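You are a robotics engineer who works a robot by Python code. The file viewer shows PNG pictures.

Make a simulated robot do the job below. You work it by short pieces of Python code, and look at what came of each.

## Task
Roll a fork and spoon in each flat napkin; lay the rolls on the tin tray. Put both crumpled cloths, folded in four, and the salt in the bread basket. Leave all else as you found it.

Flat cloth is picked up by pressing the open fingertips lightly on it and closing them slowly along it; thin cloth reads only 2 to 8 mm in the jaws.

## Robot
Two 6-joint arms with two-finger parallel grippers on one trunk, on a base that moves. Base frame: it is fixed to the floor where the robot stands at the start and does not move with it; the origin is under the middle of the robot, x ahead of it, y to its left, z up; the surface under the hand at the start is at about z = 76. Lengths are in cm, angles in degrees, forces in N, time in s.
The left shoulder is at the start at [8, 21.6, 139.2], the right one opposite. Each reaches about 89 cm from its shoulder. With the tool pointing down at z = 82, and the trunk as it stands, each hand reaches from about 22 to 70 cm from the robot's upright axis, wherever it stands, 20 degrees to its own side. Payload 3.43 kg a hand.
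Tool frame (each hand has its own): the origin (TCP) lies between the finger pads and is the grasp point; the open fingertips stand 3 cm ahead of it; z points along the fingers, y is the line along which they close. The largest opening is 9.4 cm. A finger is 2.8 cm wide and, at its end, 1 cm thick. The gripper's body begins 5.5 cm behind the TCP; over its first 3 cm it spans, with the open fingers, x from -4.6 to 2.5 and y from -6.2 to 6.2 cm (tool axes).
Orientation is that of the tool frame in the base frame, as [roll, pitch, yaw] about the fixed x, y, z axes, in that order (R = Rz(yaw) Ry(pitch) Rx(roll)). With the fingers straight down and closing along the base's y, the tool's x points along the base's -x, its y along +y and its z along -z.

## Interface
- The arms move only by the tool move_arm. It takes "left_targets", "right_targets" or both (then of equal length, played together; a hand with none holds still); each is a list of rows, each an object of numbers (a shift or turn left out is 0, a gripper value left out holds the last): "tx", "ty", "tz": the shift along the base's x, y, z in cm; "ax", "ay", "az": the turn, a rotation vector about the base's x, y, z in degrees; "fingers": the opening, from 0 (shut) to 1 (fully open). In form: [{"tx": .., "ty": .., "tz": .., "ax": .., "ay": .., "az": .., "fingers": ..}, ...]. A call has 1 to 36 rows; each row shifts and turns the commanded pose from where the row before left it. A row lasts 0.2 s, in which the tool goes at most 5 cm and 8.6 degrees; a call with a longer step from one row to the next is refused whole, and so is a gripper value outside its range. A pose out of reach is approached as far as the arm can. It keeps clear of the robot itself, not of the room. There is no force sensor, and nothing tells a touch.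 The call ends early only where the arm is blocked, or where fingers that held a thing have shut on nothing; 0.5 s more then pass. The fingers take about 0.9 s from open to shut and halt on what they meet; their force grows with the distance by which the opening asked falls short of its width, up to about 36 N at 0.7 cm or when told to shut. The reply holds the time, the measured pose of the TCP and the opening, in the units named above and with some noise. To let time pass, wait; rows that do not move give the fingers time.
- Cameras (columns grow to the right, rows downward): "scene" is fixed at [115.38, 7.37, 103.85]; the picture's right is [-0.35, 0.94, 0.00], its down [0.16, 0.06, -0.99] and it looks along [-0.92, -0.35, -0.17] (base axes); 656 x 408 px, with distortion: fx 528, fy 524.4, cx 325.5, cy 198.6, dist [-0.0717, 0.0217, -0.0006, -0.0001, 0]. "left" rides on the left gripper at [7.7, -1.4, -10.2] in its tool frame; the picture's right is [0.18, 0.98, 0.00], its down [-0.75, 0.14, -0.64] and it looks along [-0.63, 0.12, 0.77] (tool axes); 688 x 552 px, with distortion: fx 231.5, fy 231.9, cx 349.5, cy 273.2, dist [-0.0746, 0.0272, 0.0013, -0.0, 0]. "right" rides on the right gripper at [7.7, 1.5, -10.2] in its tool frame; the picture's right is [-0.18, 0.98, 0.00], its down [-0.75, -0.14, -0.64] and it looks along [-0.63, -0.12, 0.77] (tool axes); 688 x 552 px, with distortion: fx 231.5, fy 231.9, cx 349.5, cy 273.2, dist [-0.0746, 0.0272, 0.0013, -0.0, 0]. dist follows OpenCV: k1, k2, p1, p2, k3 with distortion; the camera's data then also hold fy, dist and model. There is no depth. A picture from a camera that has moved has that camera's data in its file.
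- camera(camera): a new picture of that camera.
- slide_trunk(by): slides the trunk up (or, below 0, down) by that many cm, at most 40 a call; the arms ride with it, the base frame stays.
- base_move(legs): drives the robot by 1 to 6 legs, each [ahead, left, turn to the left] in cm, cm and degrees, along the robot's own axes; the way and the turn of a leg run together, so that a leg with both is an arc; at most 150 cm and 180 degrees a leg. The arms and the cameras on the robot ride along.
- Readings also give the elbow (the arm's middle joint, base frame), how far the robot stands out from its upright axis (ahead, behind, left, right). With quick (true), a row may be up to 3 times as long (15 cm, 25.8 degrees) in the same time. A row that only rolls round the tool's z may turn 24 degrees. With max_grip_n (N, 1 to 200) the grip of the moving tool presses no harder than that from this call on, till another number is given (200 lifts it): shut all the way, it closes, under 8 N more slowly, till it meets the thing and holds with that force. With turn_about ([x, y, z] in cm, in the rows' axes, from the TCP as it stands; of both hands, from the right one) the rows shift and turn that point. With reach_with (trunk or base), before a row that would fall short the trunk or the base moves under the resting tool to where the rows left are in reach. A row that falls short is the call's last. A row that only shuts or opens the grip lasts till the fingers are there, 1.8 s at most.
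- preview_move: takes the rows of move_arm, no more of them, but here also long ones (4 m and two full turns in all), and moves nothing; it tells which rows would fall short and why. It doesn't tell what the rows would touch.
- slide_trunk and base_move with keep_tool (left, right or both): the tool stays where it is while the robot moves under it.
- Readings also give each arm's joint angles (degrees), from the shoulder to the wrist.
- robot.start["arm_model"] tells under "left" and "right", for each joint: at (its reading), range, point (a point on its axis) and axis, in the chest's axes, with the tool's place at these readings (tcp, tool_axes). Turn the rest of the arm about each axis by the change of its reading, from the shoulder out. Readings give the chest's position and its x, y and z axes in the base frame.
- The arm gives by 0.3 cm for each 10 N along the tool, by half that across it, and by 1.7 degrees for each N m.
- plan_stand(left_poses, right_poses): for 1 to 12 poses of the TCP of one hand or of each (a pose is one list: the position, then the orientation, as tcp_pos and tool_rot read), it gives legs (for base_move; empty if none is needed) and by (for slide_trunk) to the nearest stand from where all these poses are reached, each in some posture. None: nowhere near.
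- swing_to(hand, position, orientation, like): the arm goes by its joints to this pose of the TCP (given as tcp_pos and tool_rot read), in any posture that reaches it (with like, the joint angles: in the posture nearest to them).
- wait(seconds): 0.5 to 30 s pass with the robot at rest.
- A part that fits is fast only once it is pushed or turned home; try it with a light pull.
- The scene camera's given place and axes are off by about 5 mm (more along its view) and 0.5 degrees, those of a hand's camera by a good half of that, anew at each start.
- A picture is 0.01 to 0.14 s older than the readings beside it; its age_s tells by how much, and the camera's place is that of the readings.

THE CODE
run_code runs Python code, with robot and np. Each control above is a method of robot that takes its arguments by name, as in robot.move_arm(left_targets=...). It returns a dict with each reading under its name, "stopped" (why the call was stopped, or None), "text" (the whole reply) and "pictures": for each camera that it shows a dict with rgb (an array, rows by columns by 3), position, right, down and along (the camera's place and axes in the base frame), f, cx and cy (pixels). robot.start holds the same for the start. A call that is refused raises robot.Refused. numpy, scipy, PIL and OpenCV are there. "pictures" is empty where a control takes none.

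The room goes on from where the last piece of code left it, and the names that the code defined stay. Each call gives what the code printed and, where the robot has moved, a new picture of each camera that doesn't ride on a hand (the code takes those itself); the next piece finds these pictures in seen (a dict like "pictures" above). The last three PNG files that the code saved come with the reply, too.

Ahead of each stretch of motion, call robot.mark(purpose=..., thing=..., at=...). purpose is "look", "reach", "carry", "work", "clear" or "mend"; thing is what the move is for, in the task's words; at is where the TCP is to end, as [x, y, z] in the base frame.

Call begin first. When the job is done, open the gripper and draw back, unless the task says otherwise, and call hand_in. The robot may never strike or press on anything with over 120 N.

Request:
begin()

```text
The code runs in /workdir/runs/start0.
time: 0.0
left_tcp_pos: [57.12, 2.76, 98.67]
left_tool_rot: [180.0, 0.0, -179.9]
left_opening: 9.4
left_joint angles: [-20.9, 31.1, 0.0, 82.0, 0.0, -113.1, 21.0]
left_elbow: [28.5, 13.7, 110.1]
right_tcp_pos: [46.59, -43.6, 95.19]
right_tool_rot: [-179.9, 0.0, 180.0]
right_opening: 9.4
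right_joint angles: [29.7, 16.9, 0.0, 98.2, -0.1, -115.0, -29.7]
right_elbow: [20.2, -28.5, 105.6]
trunk travel left (down, up): [-72.4, 11.6]
robot x, y, heading: [-0.06, -0.08, 0.1]
stands out: [62.0, 33.0, 31.0, 50.0]
chest position: [0.03, -0.01, 139.23]
chest axes: [[1.0, 0.0, -0.0002], [0.0, 1.0, 0.0001], [0.0002, -0.0001, 1.0]]
at 0 s; pictures: scene
```

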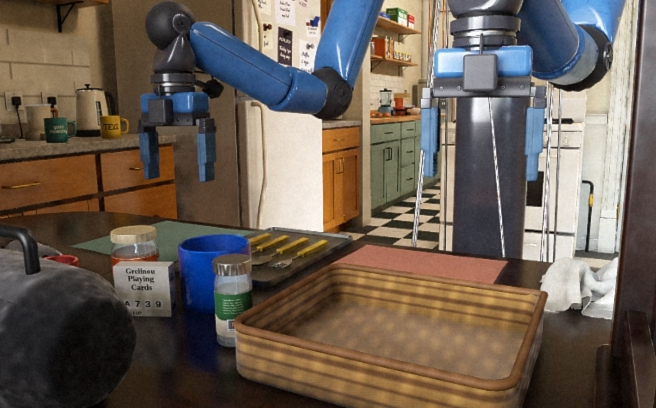

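```python
from PIL import Image
import cv2, json
print({k:v for k,v in robot.start.items() if k not in('pictures',)})
P={}
for c in ['scene','left','right']:
    r=robot.camera(camera=c)
    p=r['pictures'][c]; P[c]=p
    print(c,{k:v for k,v in p.items() if k!='rgb'})
    im=Image.fromarray(p['rgb']); im=im.resize((im.width*2,im.height*2),Image.LANCZOS); im.save(f'{c}0.png')
```

```text
{'stopped': None, 'text': 'time: 0.0\nleft_tcp_pos: [57.12, 2.76, 98.67]\nleft_tool_rot: [180.0, 0.0, -179.9]\nleft_opening: 9.4\nleft_joint angles: [-20.9, 31.1, 0.0, 82.0, 0.0, -113.1, 21.0]\nleft_elbow: [28.5, 13.7, 110.1]\nright_tcp_pos: [46.59, -43.6, 95.19]\nright_tool_rot: [-179.9, 0.0, 180.0]\nright_opening: 9.4\nright_joint angles: [29.7, 16.9, 0.0, 98.2, -0.1, -115.0, -29.7]\nright_elbow: [20.2, -28.5, 105.6]\ntrunk travel left (down, up): [-72.4, 11.6]\nrobot x, y, heading: [-0.06, -0.08, 0.1]\nstands out: [62.0, 33.0, 31.0, 50.0]\nchest position: [0.03, -0.01, 139.23]\nchest axes: [[1.0, 0.0, -0.0002], [0.0, 1.0, 0.0001], [0.0002, -0.0001, 1.0]]', 'time': 0.0, 'left_tcp_pos': [57.12, 2.76, 98.67], 'left_tool_rot': [180.0, 0.0, -179.9], 'left_opening': 9.4, 'left_joint angles': [-20.9, 31.1, 0.0, 82.0, 0.0, -113.1, 21.0], 'left_elbow': [28.5, 13.7, 110.1], 'right_tcp_pos': [46.59, -43.6, 95.19], 'right_tool_rot': [-179.9, 0.0, 180.0], 'right_opening': 9.4, 'right_joint angles': [29.7, 16.9, 0.0, 98.2, -0.1, -115.0, -29.7], 'right_elbow': [20.2, -28.5, 105.6], 'trunk travel left (down, up)': [-72.4, 11.6], 'robot x, y, heading': [-0.06, -0.08, 0.1], 'stands out': [62.0, 33.0, 31.0, 50.0], 'chest position': [0.03, -0.01, 139.23], 'chest axes': [[1.0, 0.0, -0.0002], [0.0, 1.0, 0.0001], [0.0002, -0.0001, 1.0]], 'arm_model': {'left': {'at': [-20.94, 31.13, 0.0, 81.99, 0.01, -113.11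, 21.01], 'range': [[-107.0, 107.0], [-66.0, 124.0], [0.0, 0.0], [2.0, 147.0], [-164.0, 164.0], [-115.0, 115.0], [-172.0, 172.0]], 'point': [[7.96, 21.58, 10.21], [7.97, 21.58, 0.02], [13.22, 19.57, -9.28], [28.43, 13.74, -29.08], [38.52, 9.88, -28.5], [57.06, 2.79, -20.01], [57.06, 2.78, -27.01]], 'axis': [[-0.0002, 0.0001, 1.0], [-0.3574, -0.934, 0.0], [0.0, 0.0, 0.0], [-0.3574, -0.934, 0.0], [-0.8589, 0.3287, -0.3929], [-0.3575, -0.9339, 0.0002], [-0.0003, 0.0003, 1.0]], 'slides': [False, False, False, False, False, False, False], 'tcp': [57.07, 2.78, -40.51], 'tool_axes': [[-1.0, -0.001, -0.0003], [-0.001, 1.0, -0.0003], [0.0003, -0.0003, -1.0]]}, 'right': {'at': [29.69, 16.88, 0.0, 98.17, -0.08, -115.01, -29.71], 'range': [[-107.0, 107.0], [-66.0, 124.0], [0.0, 0.0], [2.0, 147.0], [-164.0, 164.0], [-115.0, 115.0], [-172.0, 172.0]], 'point': [[7.96, -21.55, 10.21], [7.97, -21.55, 0.02], [10.71, -23.11, -10.38], [20.19, -28.52, -33.58], [29.55, -33.86, -32.63], [46.54, -43.55, -23.48], [46.54, -43.56, -30.48]], 'axis': [[0.0002, -0.0001, -1.0], [-0.4954, -0.8687, 0.0], [0.0, 0.0, 0.0], [-0.4954, -0.8687, 0.0], [0.7869, -0.4487, 0.4236], [-0.4959, -0.8684, 0.0013], [0.0001, -0.0015, -1.0]], 'slides': [False, False, False, False, False, False, False], 'tcp': [46.54, -43.58, -43.98], 'tool_axes': [[-1.0, 0.0004, -0.0001], [0.0004, 1.0, -0.0015], [0.0001, -0.0015, -1.0]]}}}
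scene {'position': array([115.38,   7.37, 103.85]), 'right': array([-0.3508,  0.9365,  0.    ]), 'down': array([ 0.161 ,  0.0603, -0.9851]), 'along': array([-0.9225, -0.3455, -0.1719]), 'f': 528.0, 'cx': 325.5, 'cy': 198.6, 'fy': 524.4, 'dist': array([-0.0717,  0.0217, -0.0006, -0.0001,  0.    ]), 'model': 'radial', 'age_s': 0.084}
left {'position': array([ 49.35,   1.3 , 108.85]), 'right': array([-1.837e-01,  9.830e-01, -9.000e-04]), 'down': array([0.7545, 0.1416, 0.6409]), 'along': array([ 0.6301,  0.117 , -0.7677]), 'f': 231.5, 'cx': 349.5, 'cy': 273.2, 'fy': 231.9, 'dist': array([-0.0746,  0.0272,  0.0013, -0.    ,  0.    ]), 'model': 'radial', 'age_s': 0.07}
right {'position': array([ 38.85, -42.08, 105.31]), 'right': array([ 0.1856,  0.9826, -0.0024]), 'down': array([ 0.7544, -0.1409,  0.6411]), 'along': array([ 0.6297, -0.1208, -0.7674]), 'f': 231.5, 'cx': 349.5, 'cy': 273.2, 'fy': 231.9, 'dist': array([-0.0746,  0.0272,  0.0013, -0.    ,  0.    ]), 'model': 'radial', 'age_s': 0.064}
at 0 s; pictures: scene0.png, left0.png, right0.png
```

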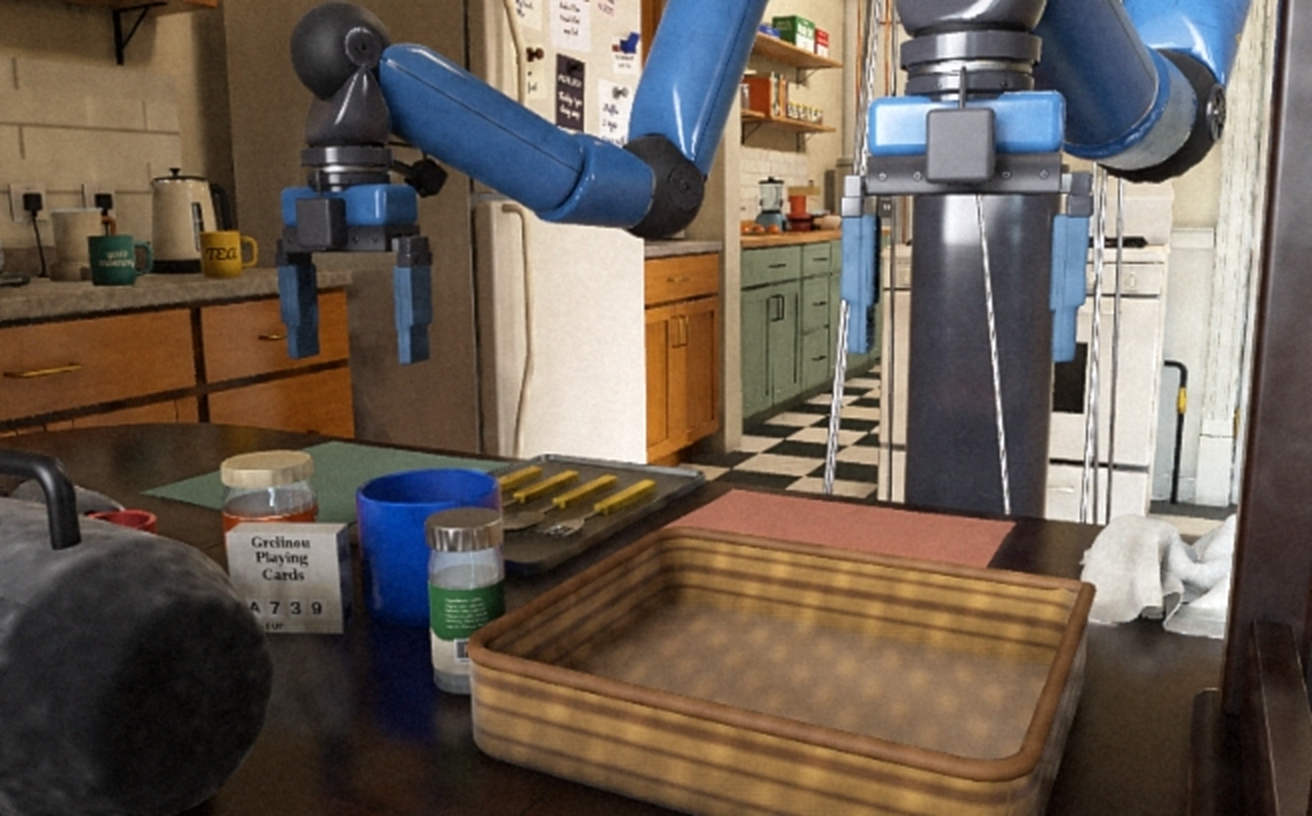

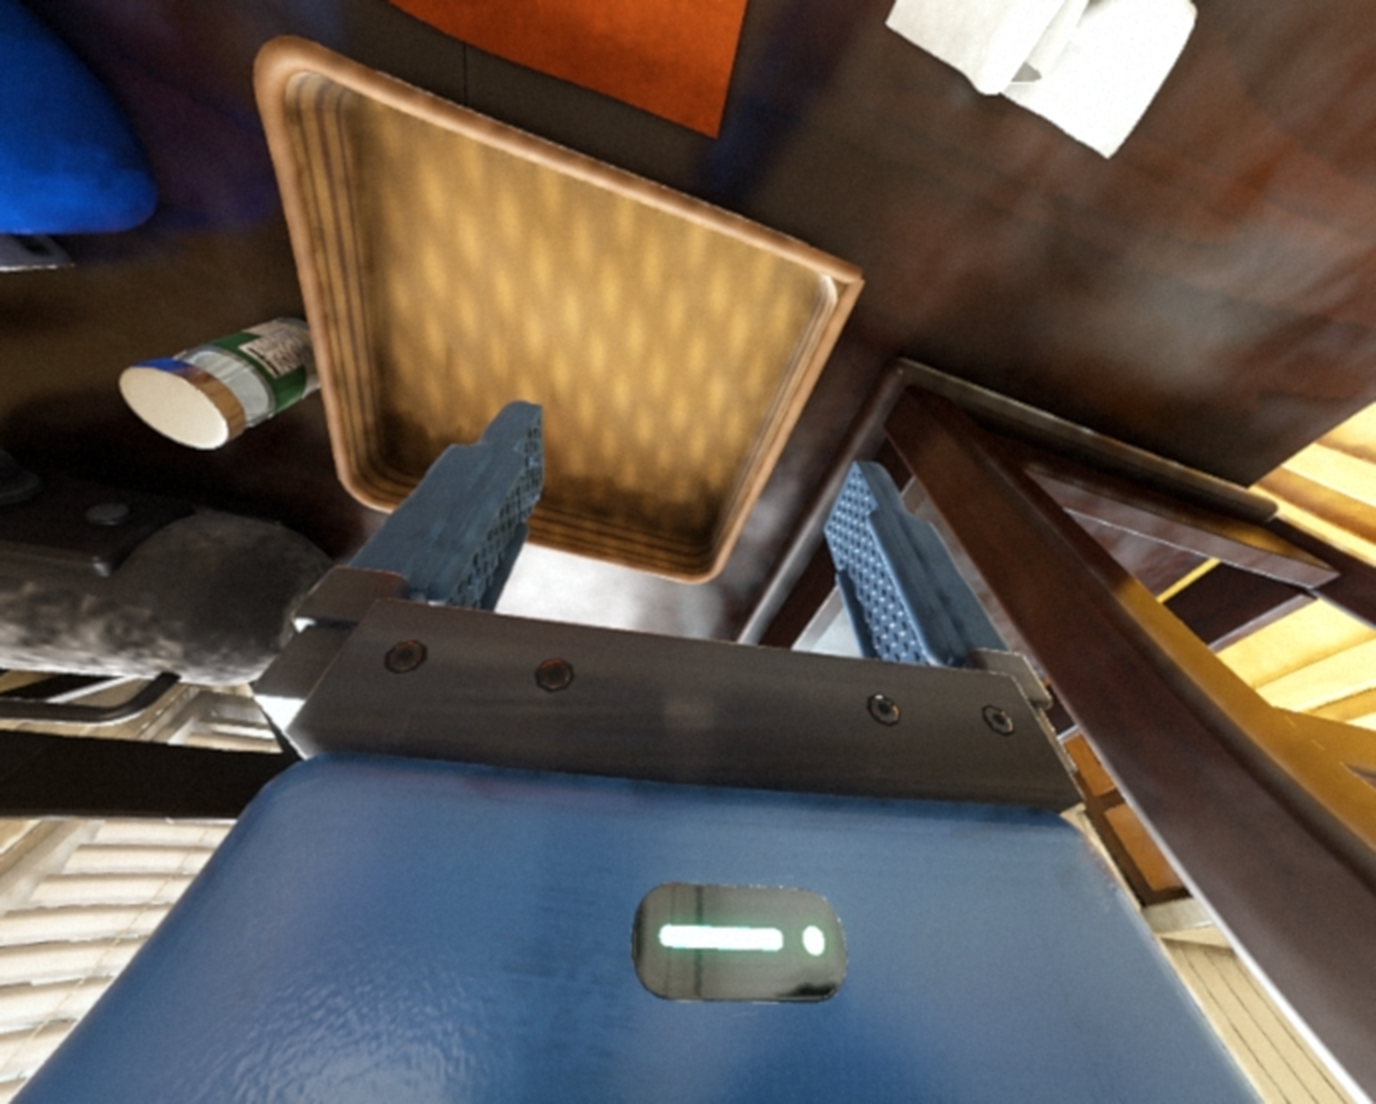

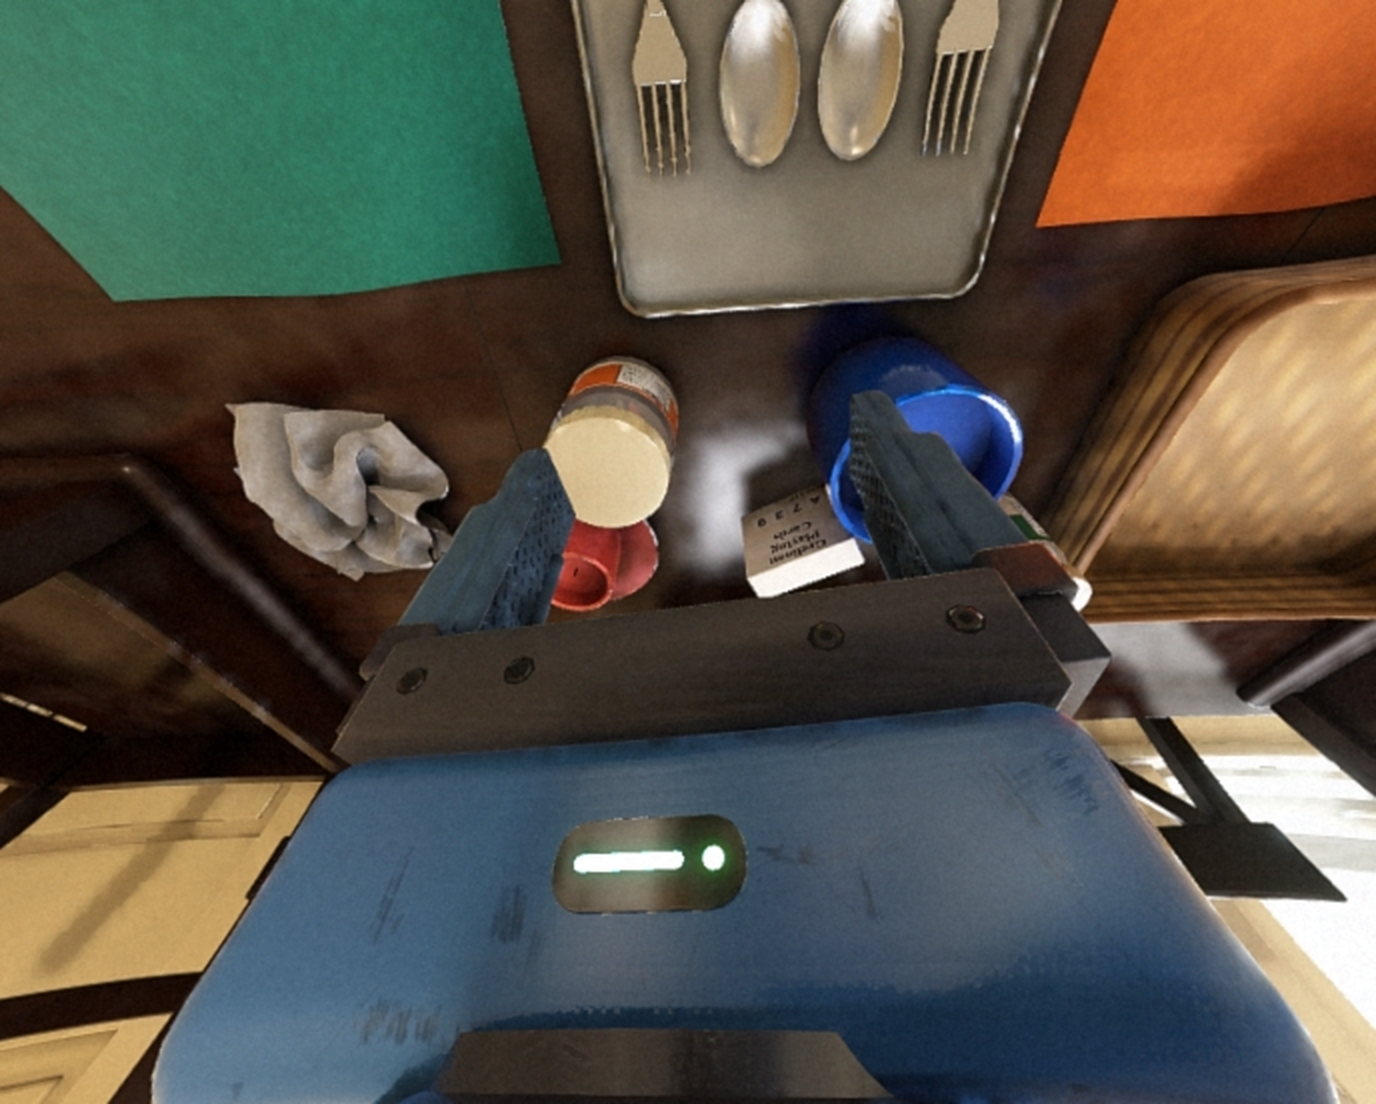

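```python
from scipy.spatial.transform import Rotation as Rot
from PIL import ImageDraw
def K(p): return np.array([[p['f'],0,p['cx']],[0,p['fy'],p['cy']],[0,0,1]])
def Rm(p): return np.array([p['right'],p['down'],p['along']])
def proj(p,X):
    X=np.asarray(X,float); s=X.shape[:-1]
    c=(X.reshape(-1,3)-p['position'])@Rm(p).T
    z=c[:,2]; x=c[:,0]/z; y=c[:,1]/z
    k1,k2,p1,p2,k3=p['dist']; r2=x*x+y*y
    rad=1+k1*r2+k2*r2*r2+k3*r2**3
    xd=x*rad+2*p1*x*y+p2*(r2+2*x*x); yd=y*rad+p1*(r2+2*y*y)+2*p2*x*y
    uv=np.stack([p['f']*xd+p['cx'],p['fy']*yd+p['cy']],-1)
    uv[z<=0.1]=-1e4
    return uv.reshape(*s,2)
def ray(p,uv):
    n=cv2.undistortPointsIter(np.array(uv,float).reshape(-1,1,2),K(p),np.array(p['dist']),None,None,(3,100,1e-9)).reshape(-1,2)
    d=np.c_[n,np.ones(len(n))]@Rm(p)
    return d/np.linalg.norm(d,axis=1,keepdims=True)
def bp(p,uv,z=76):
    d=ray(p,uv); t=(z-p['position'][2])/d[:,2]
    return np.round(p['position']+d*t[:,None],2)
def tri(obs):
    A=np.zeros((3,3));b=np.zeros(3)
    for p,uv in obs:
        d=ray(p,[uv])[0]; M=np.eye(3)-np.outer(d,d); A+=M; b+=M@p['position']
    X=np.linalg.solve(A,b)
    return np.round(X,2),[np.round(proj(p,X)-np.array(uv),1) for p,uv in obs]
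def ortho(p,xr,yr,z=76,s=10,grid=5,name=None,gain=1.0):
    # up = +x, left = +y
    xs=np.arange(xr[1],xr[0],-1/s); ys=np.arange(yr[1],yr[0],-1/s)
    X,Y=np.meshgrid(xs,ys,indexing='ij')
    uv=proj(p,np.stack([X,Y,np.full_like(X,z)],-1)).astype(np.float32)
    im=cv2.remap(p['rgb'],uv[...,0],uv[...,1],cv2.INTER_CUBIC)
    if gain!=1: im=(255*(im/255.)**(1/gain)).astype(np.uint8)
    im=Image.fromarray(im)
    if grid:
        d=ImageDraw.Draw(im,'RGBA')
        for x in range(int(np.ceil(xr[0]/grid)*grid),int(xr[1])+1,grid):
            v=(xr[1]-x)*s; d.line([(0,v),(im.width,v)],fill=(0,255,255,70)); d.text((2,v+1),str(x),fill=(255,255,0,255))
        for y in range(int(np.ceil(yr[0]/grid)*grid),int(yr[1])+1,grid):
            u=(yr[1]-y)*s; d.line([(u,0),(u,im.height)],fill=(0,255,255,70)); d.text((u+2,2),str(y),fill=(255,255,0,255))
    if name: im.save(name)
    return im
def crop(p,box,k=4,name='crop.png',gain=1.0):
    a=p['rgb']
    if gain!=1: a=(255*(a/255.)**(1/gain)).astype(np.uint8)
    im=Image.fromarray(a).crop(box); im=im.resize((im.width*k,im.height*k),Image.LANCZOS); im.save(name); return im
ortho(P['left'],(15,115),(-50,60),name='a.png')
ortho(P['right'],(15,115),(-100,10),name='b.png')
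ortho(P['scene'],(15,115),(-100,40),name='c.png')
```

```text
at 0 s; pictures: a.png, b.png, c.png
```

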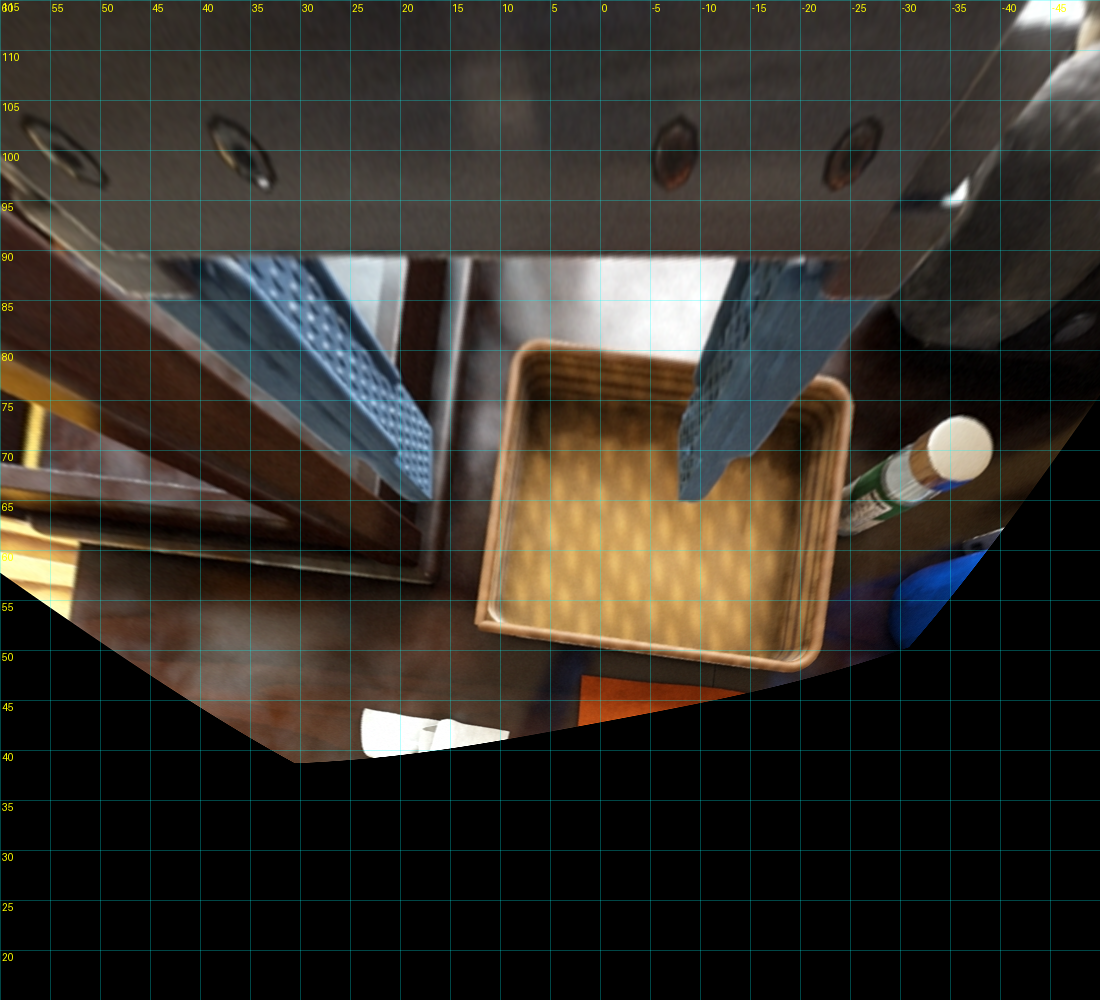

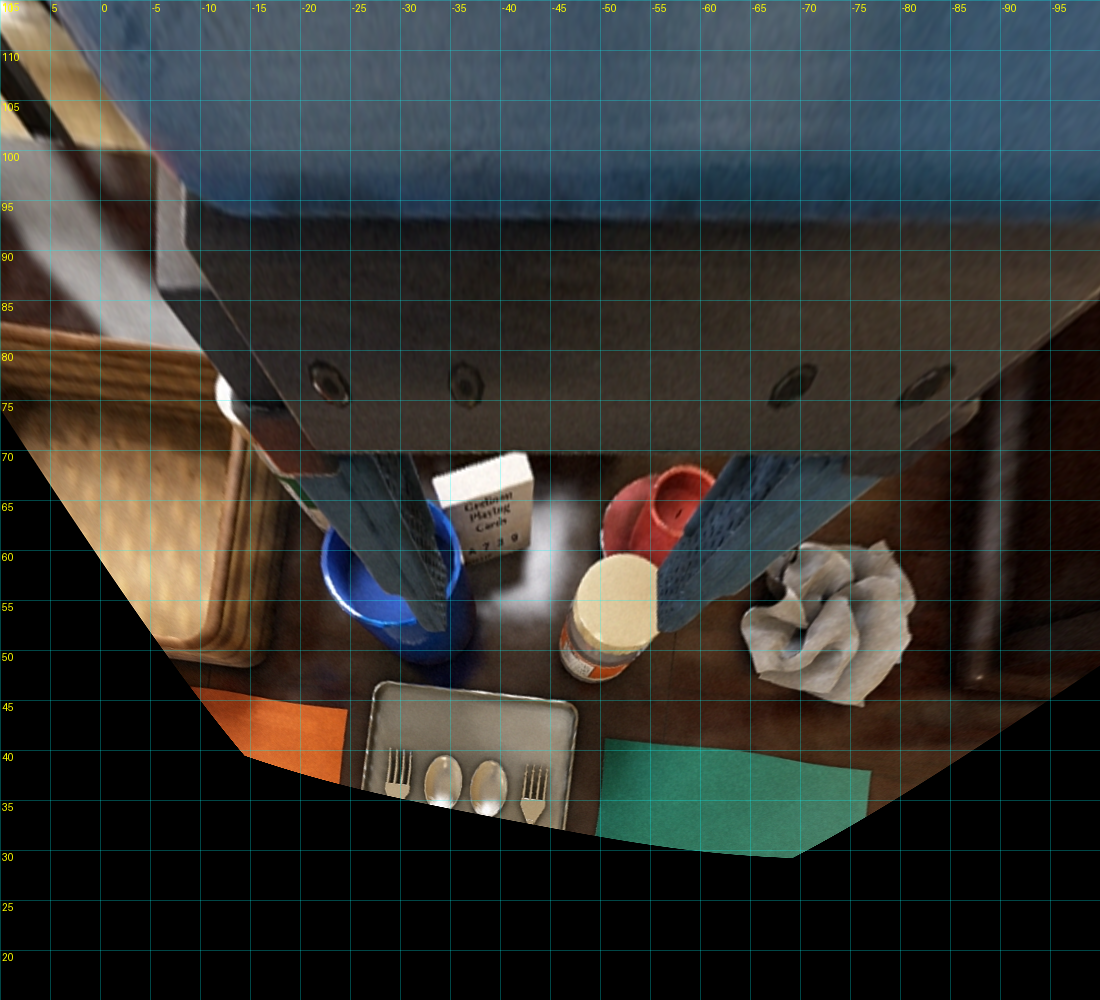

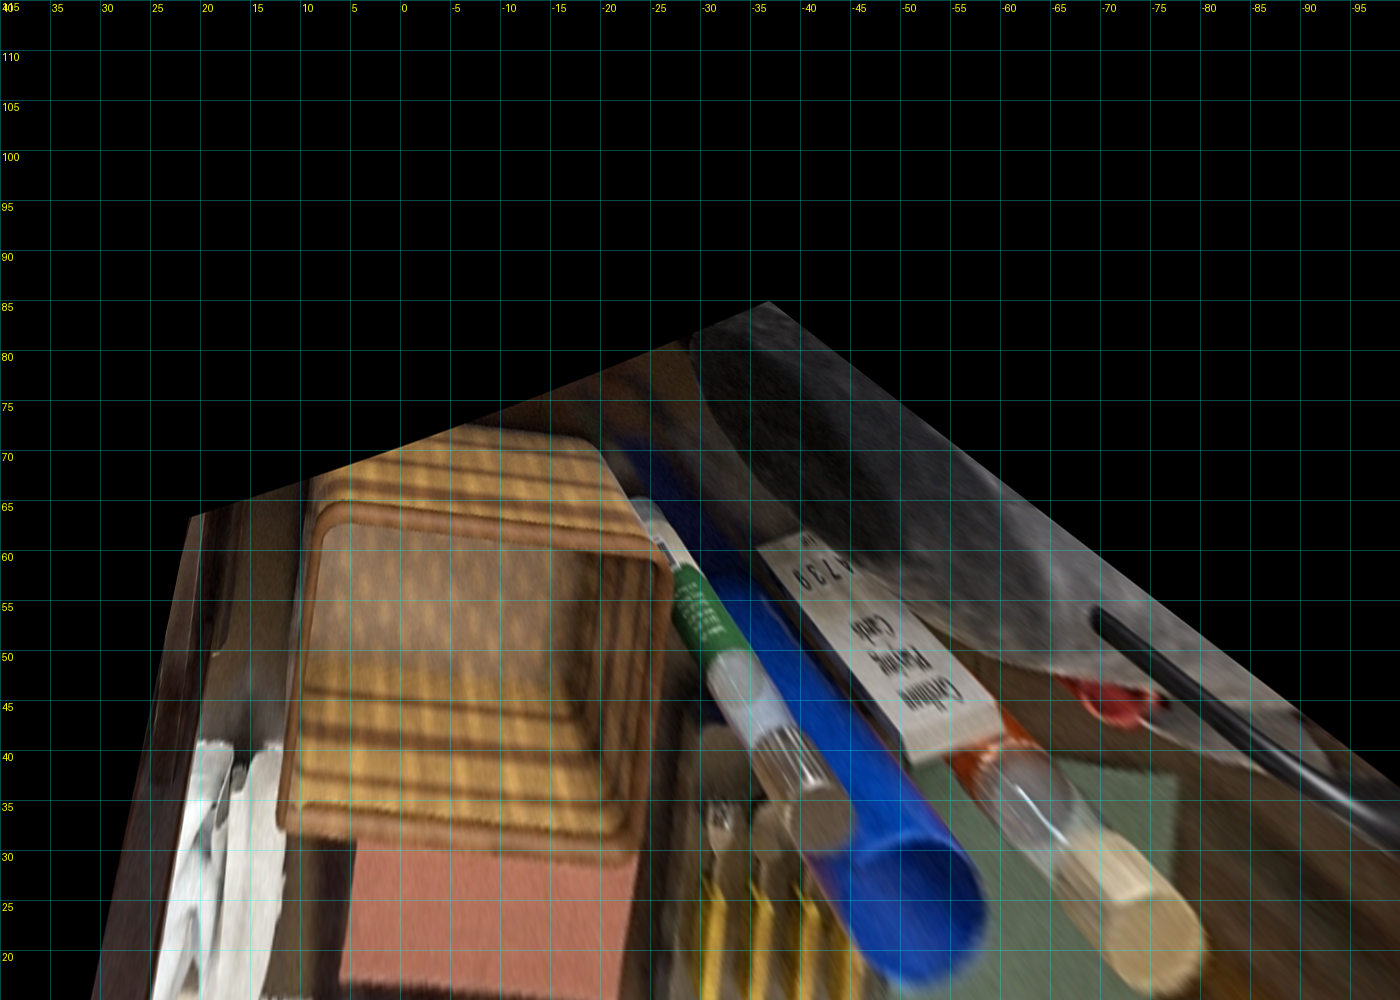

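```python
from scipy.optimize import least_squares
AM=robot.start['arm_model']
S=dict(robot.start)
def fk(h,q,allp=False):
    m=AM[h]; R=np.eye(3); t=np.zeros(3); pts=[]
    for i in range(7):
        a=np.array(m['axis'][i]); p=np.array(m['point'][i])
        pts.append(R@p+t)
        if np.linalg.norm(a)<.5: continue
        Ri=Rot.from_rotvec(a/np.linalg.norm(a)*np.radians(q[i]-m['at'][i])).as_matrix()
        t=t+R@(p-Ri@p); R=R@Ri
    T=R@np.array(m['tcp'])+t; A=R@np.array(m['tool_axes']).T
    return (T,A,pts) if allp else (T,A)
def chest():
    return np.array(S['chest position']),np.array(S['chest axes']).T
def ik(h,pos,R,q0=None,ch=None):
    c,C=ch if ch is not None else chest()
    pos=C.T@(np.array(pos)-c); R=C.T@R
    idx=[0,1,3,4,5,6]; rg=np.array(AM[h]['range'])[idx]
    q0=np.array(S[h+'_joint angles'] if q0 is None else q0,float)
    def f(x):
        q=np.zeros(7);q[idx]=x;T,A=fk(h,q)
        return np.r_[T-pos,Rot.from_matrix(A@R.T).as_rotvec()*30]
    r=least_squares(f,np.clip(q0[idx],rg[:,0]+.01,rg[:,1]-.01),bounds=(rg[:,0],rg[:,1]))
    q=np.zeros(7);q[idx]=r.x
    return np.round(q,0),round(float(np.linalg.norm(r.fun)),2)
RD=np.diag([-1.,1,-1])
def Rz(a): return Rot.from_euler('z',a,degrees=True).as_matrix()
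def Ry(a): return Rot.from_euler('y',a,degrees=True).as_matrix()
def Rx(a): return Rot.from_euler('x',a,degrees=True).as_matrix()
for h,pos in [('right',(25,-40,79)),('right',(25,-40,90)),('right',(25,-40,95)),('right',(20,-40,95)),('left',(22,-5,79)),('left',(22,-5,90)),('left',(22,0,97)),('left',(25,-32,79)),('left',(20,-55,79)),('left',(40,-55,79)),('right',(20,-72,79)),('right',(40,-72,79)),('right',(22,-20,79)),('right',(22,0,79))]:
    print(h,pos,ik(h,pos,RD))
crop(P['scene'],(90,190,380,360),4,'a.png',1.2)
crop(P['left'],(40,130,200,250),6,'b.png')
crop(P['right'],(240,150,380,290),7,'c.png')
```

```text
right (25, -40, 79) (array([ 47., -16.,   0., 106.,  -0., -90., -47.]), 0.0)
right (25, -40, 90) (array([  47.,  -15.,    0.,  125.,   -0., -110.,  -47.]), 0.0)
right (25, -40, 95) (array([  47.,  -15.,    0.,  132.,   -0., -115.,  -47.]), 1.51)
right (20, -40, 95) (array([  57.,  -20.,    0.,  136.,   -0., -115.,  -57.]), 1.09)
left (22, -5, 79) (array([-62.,  -9.,   0.,  99.,  -0., -91.,  62.]), 0.0)
left (22, -5, 90) (array([ -62.,   -7.,    0.,  118.,    0., -111.,   62.]), 0.0)
left (22, 0, 97) (array([ -57.,  -15.,    0.,  134.,    0., -115.,   57.]), 2.94)
left (25, -32, 79) (array([-72.,  49.,   0.,  12.,  -0., -61.,  72.]), 0.39)
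left (20, -55, 79) (array([-81.,  55.,   0.,  12.,   0., -54.,  81.]), 16.35)
left (40, -55, 79) (array([-67.,  56.,   0.,  12.,   0., -52.,  67.]), 20.68)
right (20, -72, 79) (array([ 77.,  31.,   0.,  47.,  -0., -78., -77.]), 0.0)
right (40, -72, 79) (array([ 58.,  50.,   0.,  12.,  -0., -60., -58.]), 2.92)
right (22, -20, 79) (array([ -6., -34.,   0., 117.,  -0., -83.,   6.]), 0.0)
right (22, 0, 79) (array([-57., -15.,   0., 105.,  -0., -90.,  57.]), 0.0)
at 0 s; pictures: a.png, b.png, c.png
```

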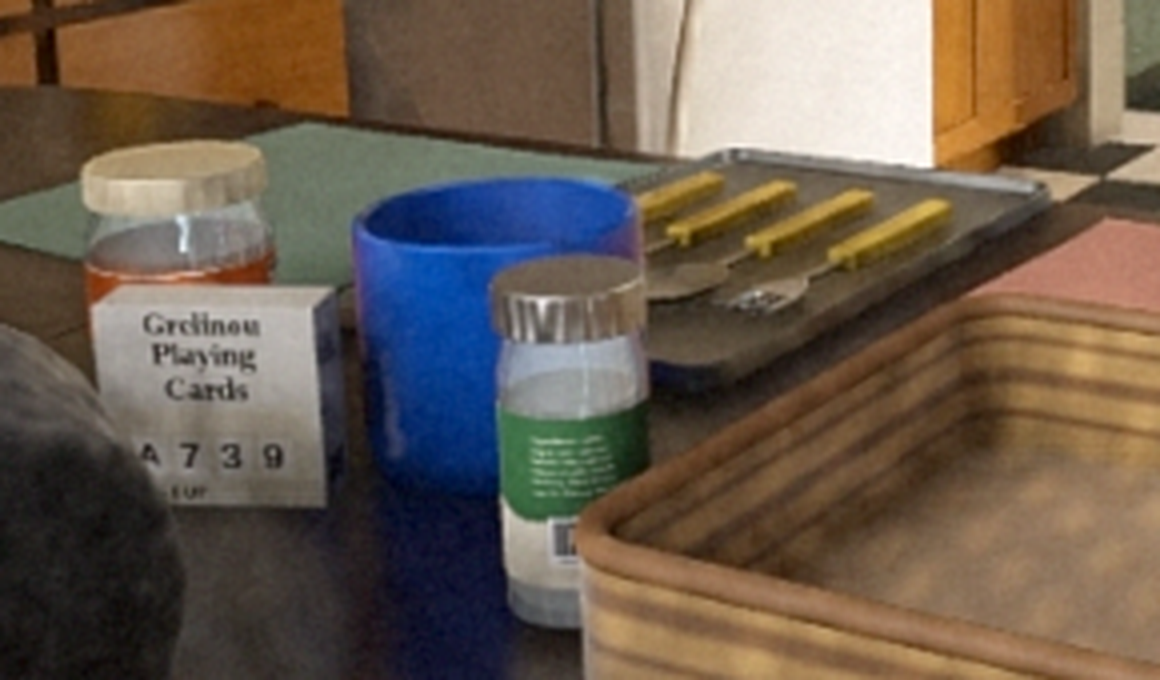

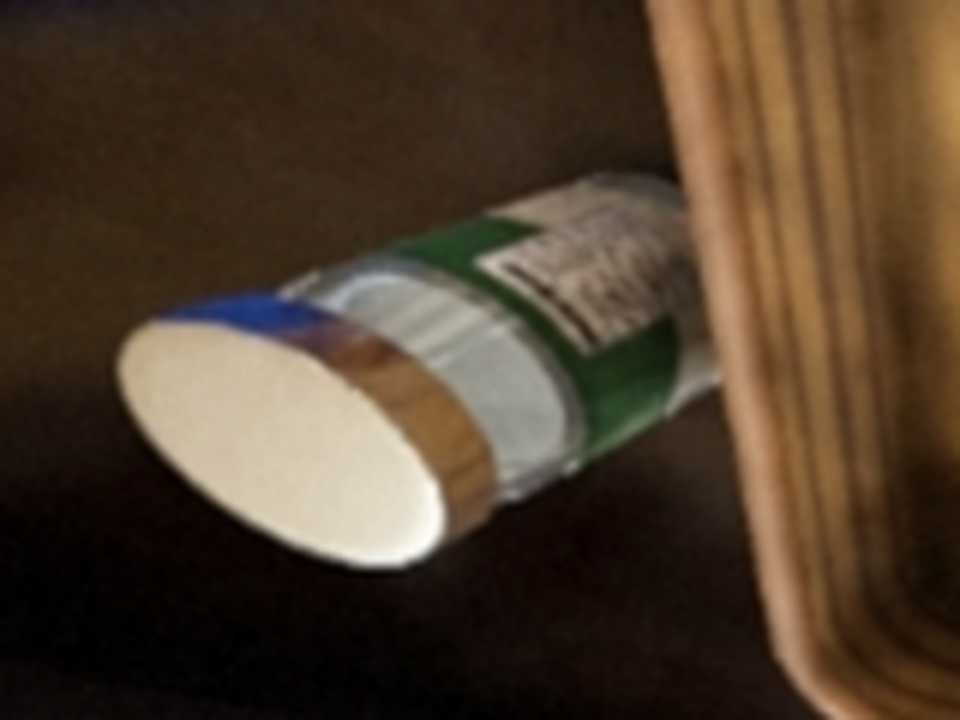

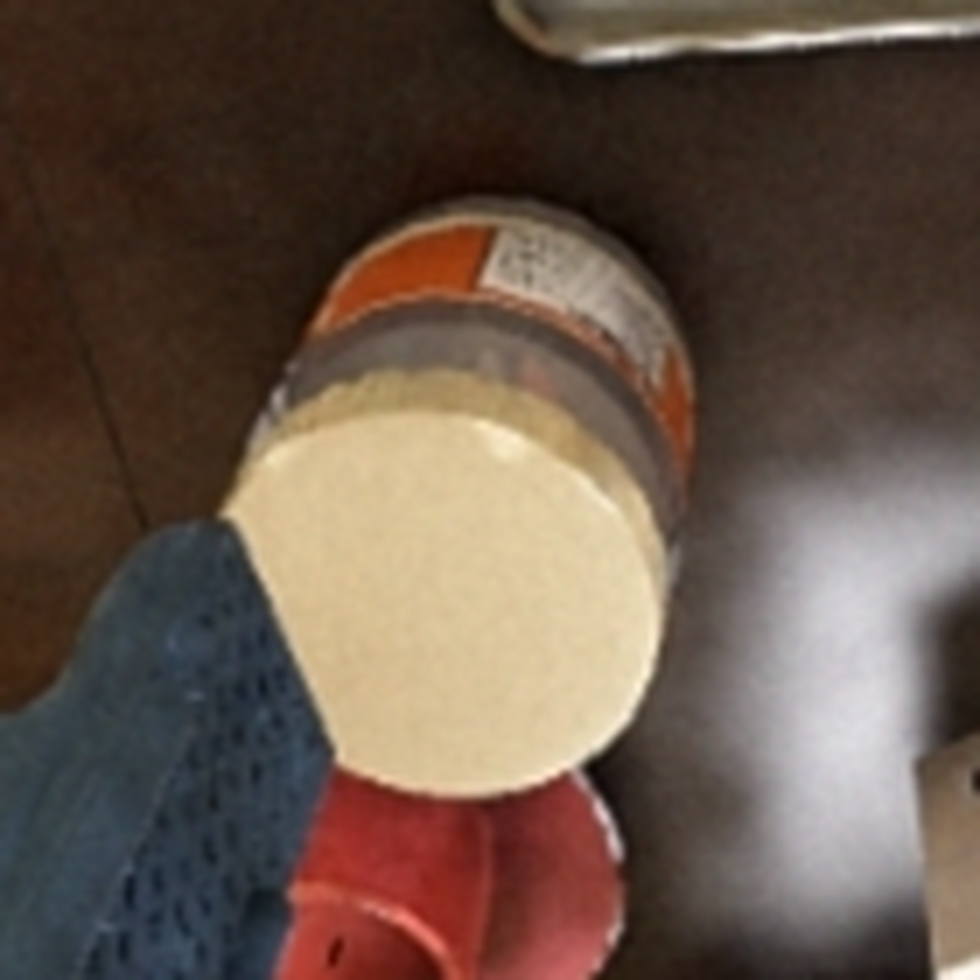

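```python
from scipy.interpolate import PchipInterpolator, CubicHermiteSpline
from scipy.spatial.transform import Slerp
def meas(h): return np.array(S[h+'_tcp_pos']),Rot.from_euler('xyz',S[h+'_tool_rot'],degrees=True).as_matrix()
CMD={}
def sync(h=None):
    for k in ([h] if h else ['left','right']):
        p,R=meas(k); CMD[k]=[p,R,CMD[k][2] if k in CMD else 1.0]
sync()
def upd(r):
    for k,v in r.items():
        if k not in('pictures','text'): S[k]=v
def show():
    for h in('left','right'):
        p,R=meas(h)
        print(h,p,S[h+'_tool_rot'],'open',S[h+'_opening'],'q',S[h+'_joint angles'],'err',np.round(p-CMD[h][0],2),round(np.degrees(Rot.from_matrix(R@CMD[h][1].T).magnitude()),1))
    print('t',S['time'],'stopped',S['stopped'],'base',S['robot x, y, heading'],'chest',S['chest position'])
def fill(h,w):
    out=[list(CMD[h])]
    for x in w:
        x=list(x)+[None]*(3-len(x)); l=out[-1]
        out.append([np.array(x[0],float) if x[0] is not None else l[0], x[1] if x[1] is not None else l[1], x[2]/9.4 if x[2] is not None else l[2]])
    return out
def herm(T,Y,t):
    Y=np.array(Y,float)
    d=PchipInterpolator(T,Y).derivative()(T); d[0]*=0; d[-1]*=0
    return CubicHermiteSpline(T,Y,d)(t)
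def plan(L=None,R=None,n=None,v=3.0,w=5.5):
    W={h:fill(h,x) for h,x in(('left',L),('right',R)) if x}
    m=len(next(iter(W.values())))-1
    n=list(n) if n is not None else [None]*m
    for i in range(m):
        if n[i] is None:
            n[i]=max(2,max(int(np.ceil(max(np.linalg.norm(x[i+1][0]-x[i][0])/v,np.degrees(Rot.from_matrix(x[i+1][1]@x[i][1].T).magnitude())/w))) for x in W.values()))
    while True:
        T=np.r_[0,np.cumsum(n)]; t=np.arange(T[-1]+1); out={}; bad=set()
        for h,x in W.items():
            pos=herm(T,[a[0] for a in x],t)
            ang=np.r_[0,np.cumsum([Rot.from_matrix(x[i+1][1]@x[i][1].T).magnitude()+1e-6 for i in range(m)])]
            s=np.clip(herm(T,ang,t),0,ang[-1]); Rs=Slerp(ang,Rot.from_matrix([a[1] for a in x]))(s)
            f=np.interp(t,T,[a[2] for a in x]); rows=[]
            for k in range(1,len(t)):
                d=pos[k]-pos[k-1]; a=np.degrees((Rs[k]*Rs[k-1].inv()).as_rotvec())
                if np.linalg.norm(d)>4.9 or np.linalg.norm(a)>8.45: bad.add(int(np.searchsorted(T,k)-1))
                rows.append(dict(tx=float(d[0]),ty=float(d[1]),tz=float(d[2]),ax=float(a[0]),ay=float(a[1]),az=float(a[2]),fingers=float(np.clip(f[k],0,1))))
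            out[h]=(rows,pos,Rs,f)
        if not bad: return out
        for i in bad: n[i]+=1
def prev(L=None,R=None,**k):
    o=plan(L,R,**k); N=len(next(iter(o.values()))[0])
    kw={}
    for h,x in o.items():
        rows,pos,Rs,f=x; ids=np.unique(np.round(np.linspace(0,N,min(N,36)+1)).astype(int)); rr=[]
        for a,b in zip(ids[:-1],ids[1:]):
            d=pos[b]-pos[a]; an=np.degrees((Rs[int(b)]*Rs[int(a)].inv()).as_rotvec())
            rr.append(dict(tx=float(d[0]),ty=float(d[1]),tz=float(d[2]),ax=float(an[0]),ay=float(an[1]),az=float(an[2]),fingers=float(np.clip(f[b],0,1))))
        kw[h+'_targets']=rr
    r=robot.preview_move(**kw); print(N,'rows:',r['text'])
def go(L=None,R=None,n=None,v=3.0,w=5.5,quiet=False,**kw):
    o=plan(L,R,n,v,w); N=len(next(iter(o.values()))[0])
    nch=int(np.ceil(N/36)); cuts=np.round(np.linspace(0,N,nch+1)).astype(int)
    for a,b in zip(cuts[:-1],cuts[1:]):
        r=robot.move_arm(**{h+'_targets':x[0][a:b] for h,x in o.items()},**kw); upd(r)
        for h,x in o.items(): CMD[h]=[x[1][b].copy(),x[2][int(b)].as_matrix(),float(x[3][b])]
        if r['stopped']:
            print('STOPPED',r['text']); show(); sync(); raise RuntimeError('stopped')
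    if not quiet: show()
    return r
def cam(c):
    r=robot.camera(camera=c); return r['pictures'][c]
def big(p,name,k=2,gain=1.0):
    crop(p,(0,0,p['rgb'].shape[1],p['rgb'].shape[0]),k,name,gain)
def mark(purpose,thing,at): robot.mark(purpose=purpose,thing=thing,at=[float(a) for a in at])
prev(R=[((23,-35,91),Rz(-7)@RD,4.0)])
prev(R=[((23,-35,91),Rz(-7)@RD,4.0),((23,-31,79),),((23,-31,86),),((26,-12,86),Rz(83)@RD),((26,-12,79),)])
prev(R=[((23,-35,91),Rz(-7)@RD,4.0),((19,-18,86),Rz(83)@RD),((19,-18,79),)],L=[((35,3,95),Rz(-50)@RD,4.0),((21,-1,86),Rz(-97)@RD),((21,-1,79),)])
```

```text
9 rows: right hand would fall short: row 2, 4 (row 2: joint 5 at its end (1 is at the shoulder); short by 1.2 cm and 0.0 degrees; no clear posture reaches the last pose from here; it does with the base 0.0 cm ahead and 10.0 to the left; it does with the tool turned by [-30.0, 4.0, 0.0] degrees about the base axes; with reach_with the robot looks for a place from which the rows are in reach)
37 rows: right hand would fall short: row 2, 3, 4, 11, 12, 13, 14, 17 (row 2: joint 5 at its end (1 is at the shoulder); short by 2.0 cm and 1.0 degrees; another posture of the arm reaches the last pose; with reach_with the robot looks for a place from which the rows are in reach)
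30 rows: left hand would fall short: row 3, 4, 5, 6, 7, 8 (row 3: joint 5 at its end (1 is at the shoulder); short by 1.0 cm and 2.0 degrees; another posture of the arm reaches the last pose; with reach_with the robot looks for a place from which the rows are in reach)
right hand would fall short: row 3, 5, 12, 13, 14, 15, 16, 17, 18, 19, 20, 21, 22, 23, 24, 25, 26, 27, 28, 29, 30 (row 3: joint 5 at its end (1 is at the shoulder); short by 2.7 cm and 1.0 degrees; another posture of the arm reaches the last pose; with reach_with the robot looks for a place from which the rows are in reach)
at 0 s; pictures: scene
```

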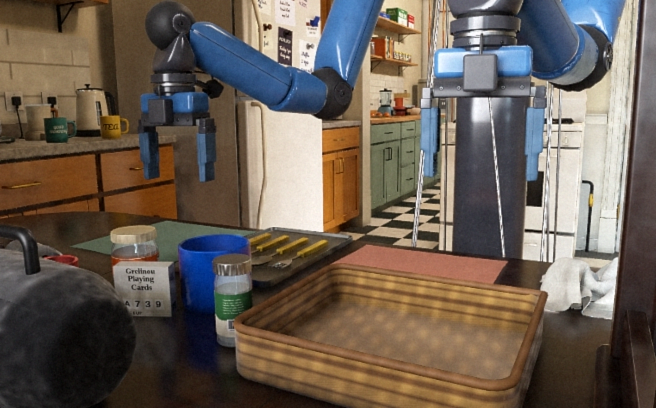

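```python
def base(legs,**k):
    r=robot.base_move(legs=legs,**k); upd(r); sync(); print(r['text'] if r['stopped'] else ''); show()
def trunk(by,**k):
    r=robot.slide_trunk(by=by,**k); upd(r); sync(); print(r['text'] if r['stopped'] else ''); show()
mark('reach','fork and spoon',(23,-36,92))
base([[-7,-5.5,-7]])
trunk(5)
P1={c:cam(c) for c in('left','right')}
prev(R=[((23,-36,92),Rz(-7)@RD,4.0)])
ortho(P1['left'],(5,85),(-60,45),name='a.png')
ortho(P1['right'],(5,85),(-110,-5),name='b.png')
```

```text
left [49.48 -9.61 98.7 ] [180.0, 0.0, 172.8] open 9.4 q [-21.0, 31.1, 0.0, 82.0, 0.0, -113.1, 21.0] err [0. 0. 0.] 0.0
right [ 33.19 -54.27  95.21] [-179.9, 0.0, 172.7] open 9.4 q [29.7, 16.9, 0.0, 98.2, -0.1, -115.0, -29.7] err [0. 0. 0.] 0.0
t 1.8 stopped None base [-7.47, -5.21, -7.1] chest [-7.51, -5.16, 139.23]

left [ 49.55  -9.56 103.62] [180.0, 0.0, 172.8] open 9.4 q [-20.9, 31.1, 0.0, 82.0, 0.0, -113.1, 21.0] err [0. 0. 0.] 0.0
right [ 33.28 -54.22 100.12] [-179.9, 0.0, 172.7] open 9.4 q [29.7, 16.9, 0.0, 98.2, -0.1, -115.0, -29.7] err [0. 0. 0.] 0.0
t 3.0 stopped None base [-7.44, -5.18, -7.1] chest [-7.41, -5.15, 144.18]
8 rows: every row is in reach
at 3 s; pictures: scene, a.png, b.png
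```

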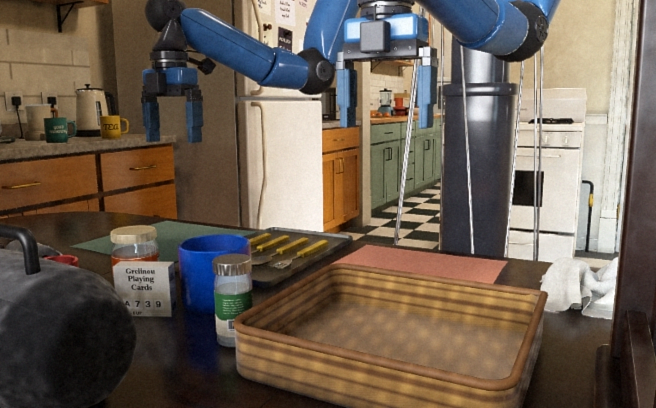

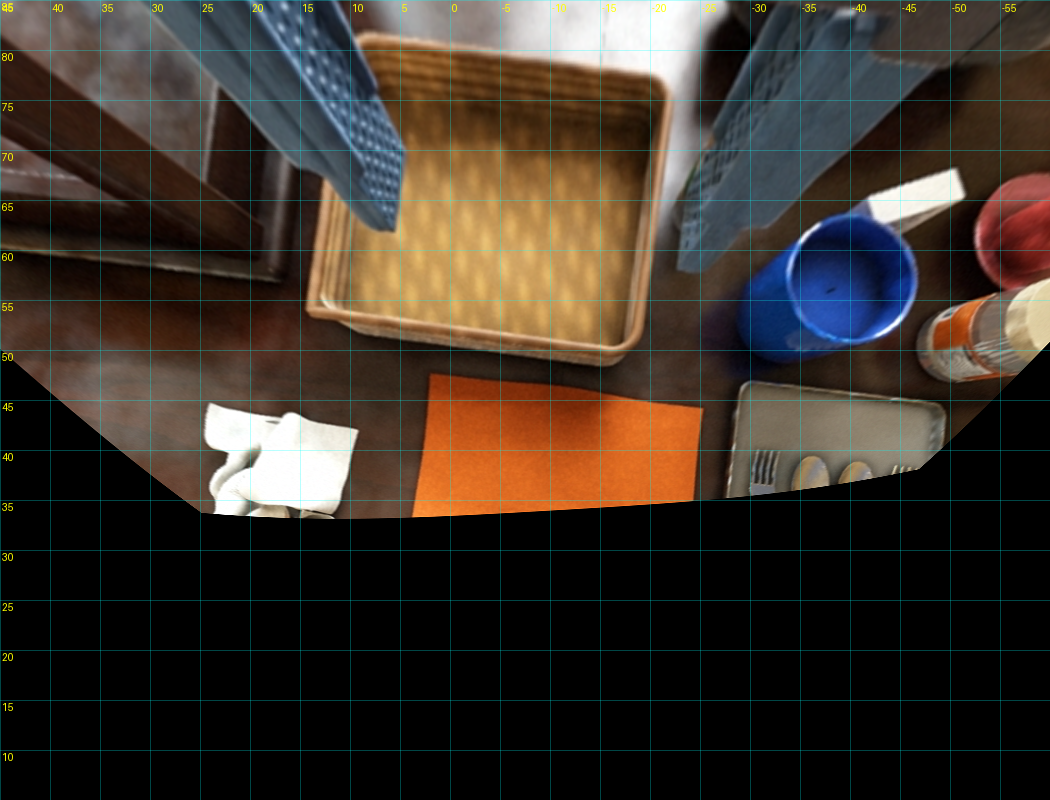

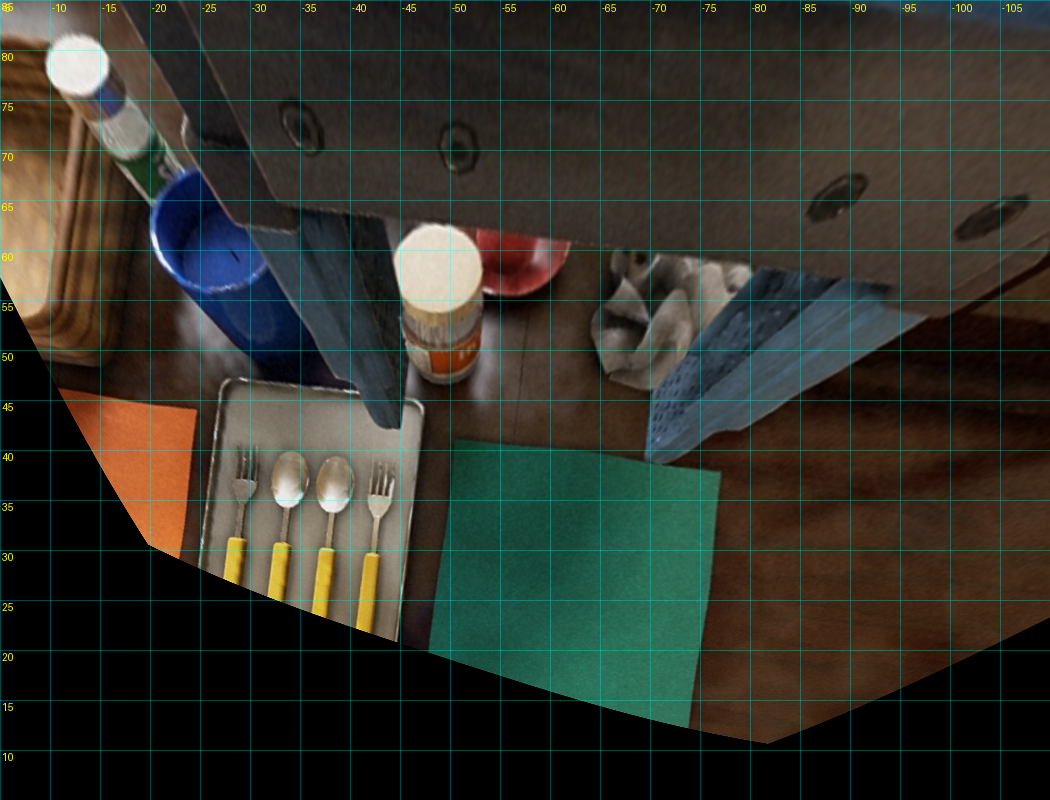

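```python
YT=-7.1
def RT(yaw=0): return Rz(YT+yaw)@RD
mark('reach','fork',(26,-31,90))
go(R=[((26,-31,90),RT(),3.6)])
P2={c:cam(c) for c in('right',)}
big(P2['right'],'a.png')
ortho(P2['right'],(8,52),(-58,8),s=18,name='b.png')
```

```text
left [ 49.56  -9.54 103.66] [180.0, 0.0, 172.8] open 9.4 q [-20.9, 31.1, 0.0, 82.0, 0.0, -113.2, 21.0] err [0.01 0.02 0.04] 0.0
right [ 25.97 -30.99  90.1 ] [180.0, 0.0, 172.7] open 3.6 q [-0.2, -11.3, 0.0, 112.8, 0.0, -101.4, 0.3] err [-0.03  0.01  0.1 ] 0.2
t 5.3 stopped None base [-7.43, -5.19, -7.1] chest [-7.42, -5.11, 144.18]
at 5 s; pictures: scene, a.png, b.png
```

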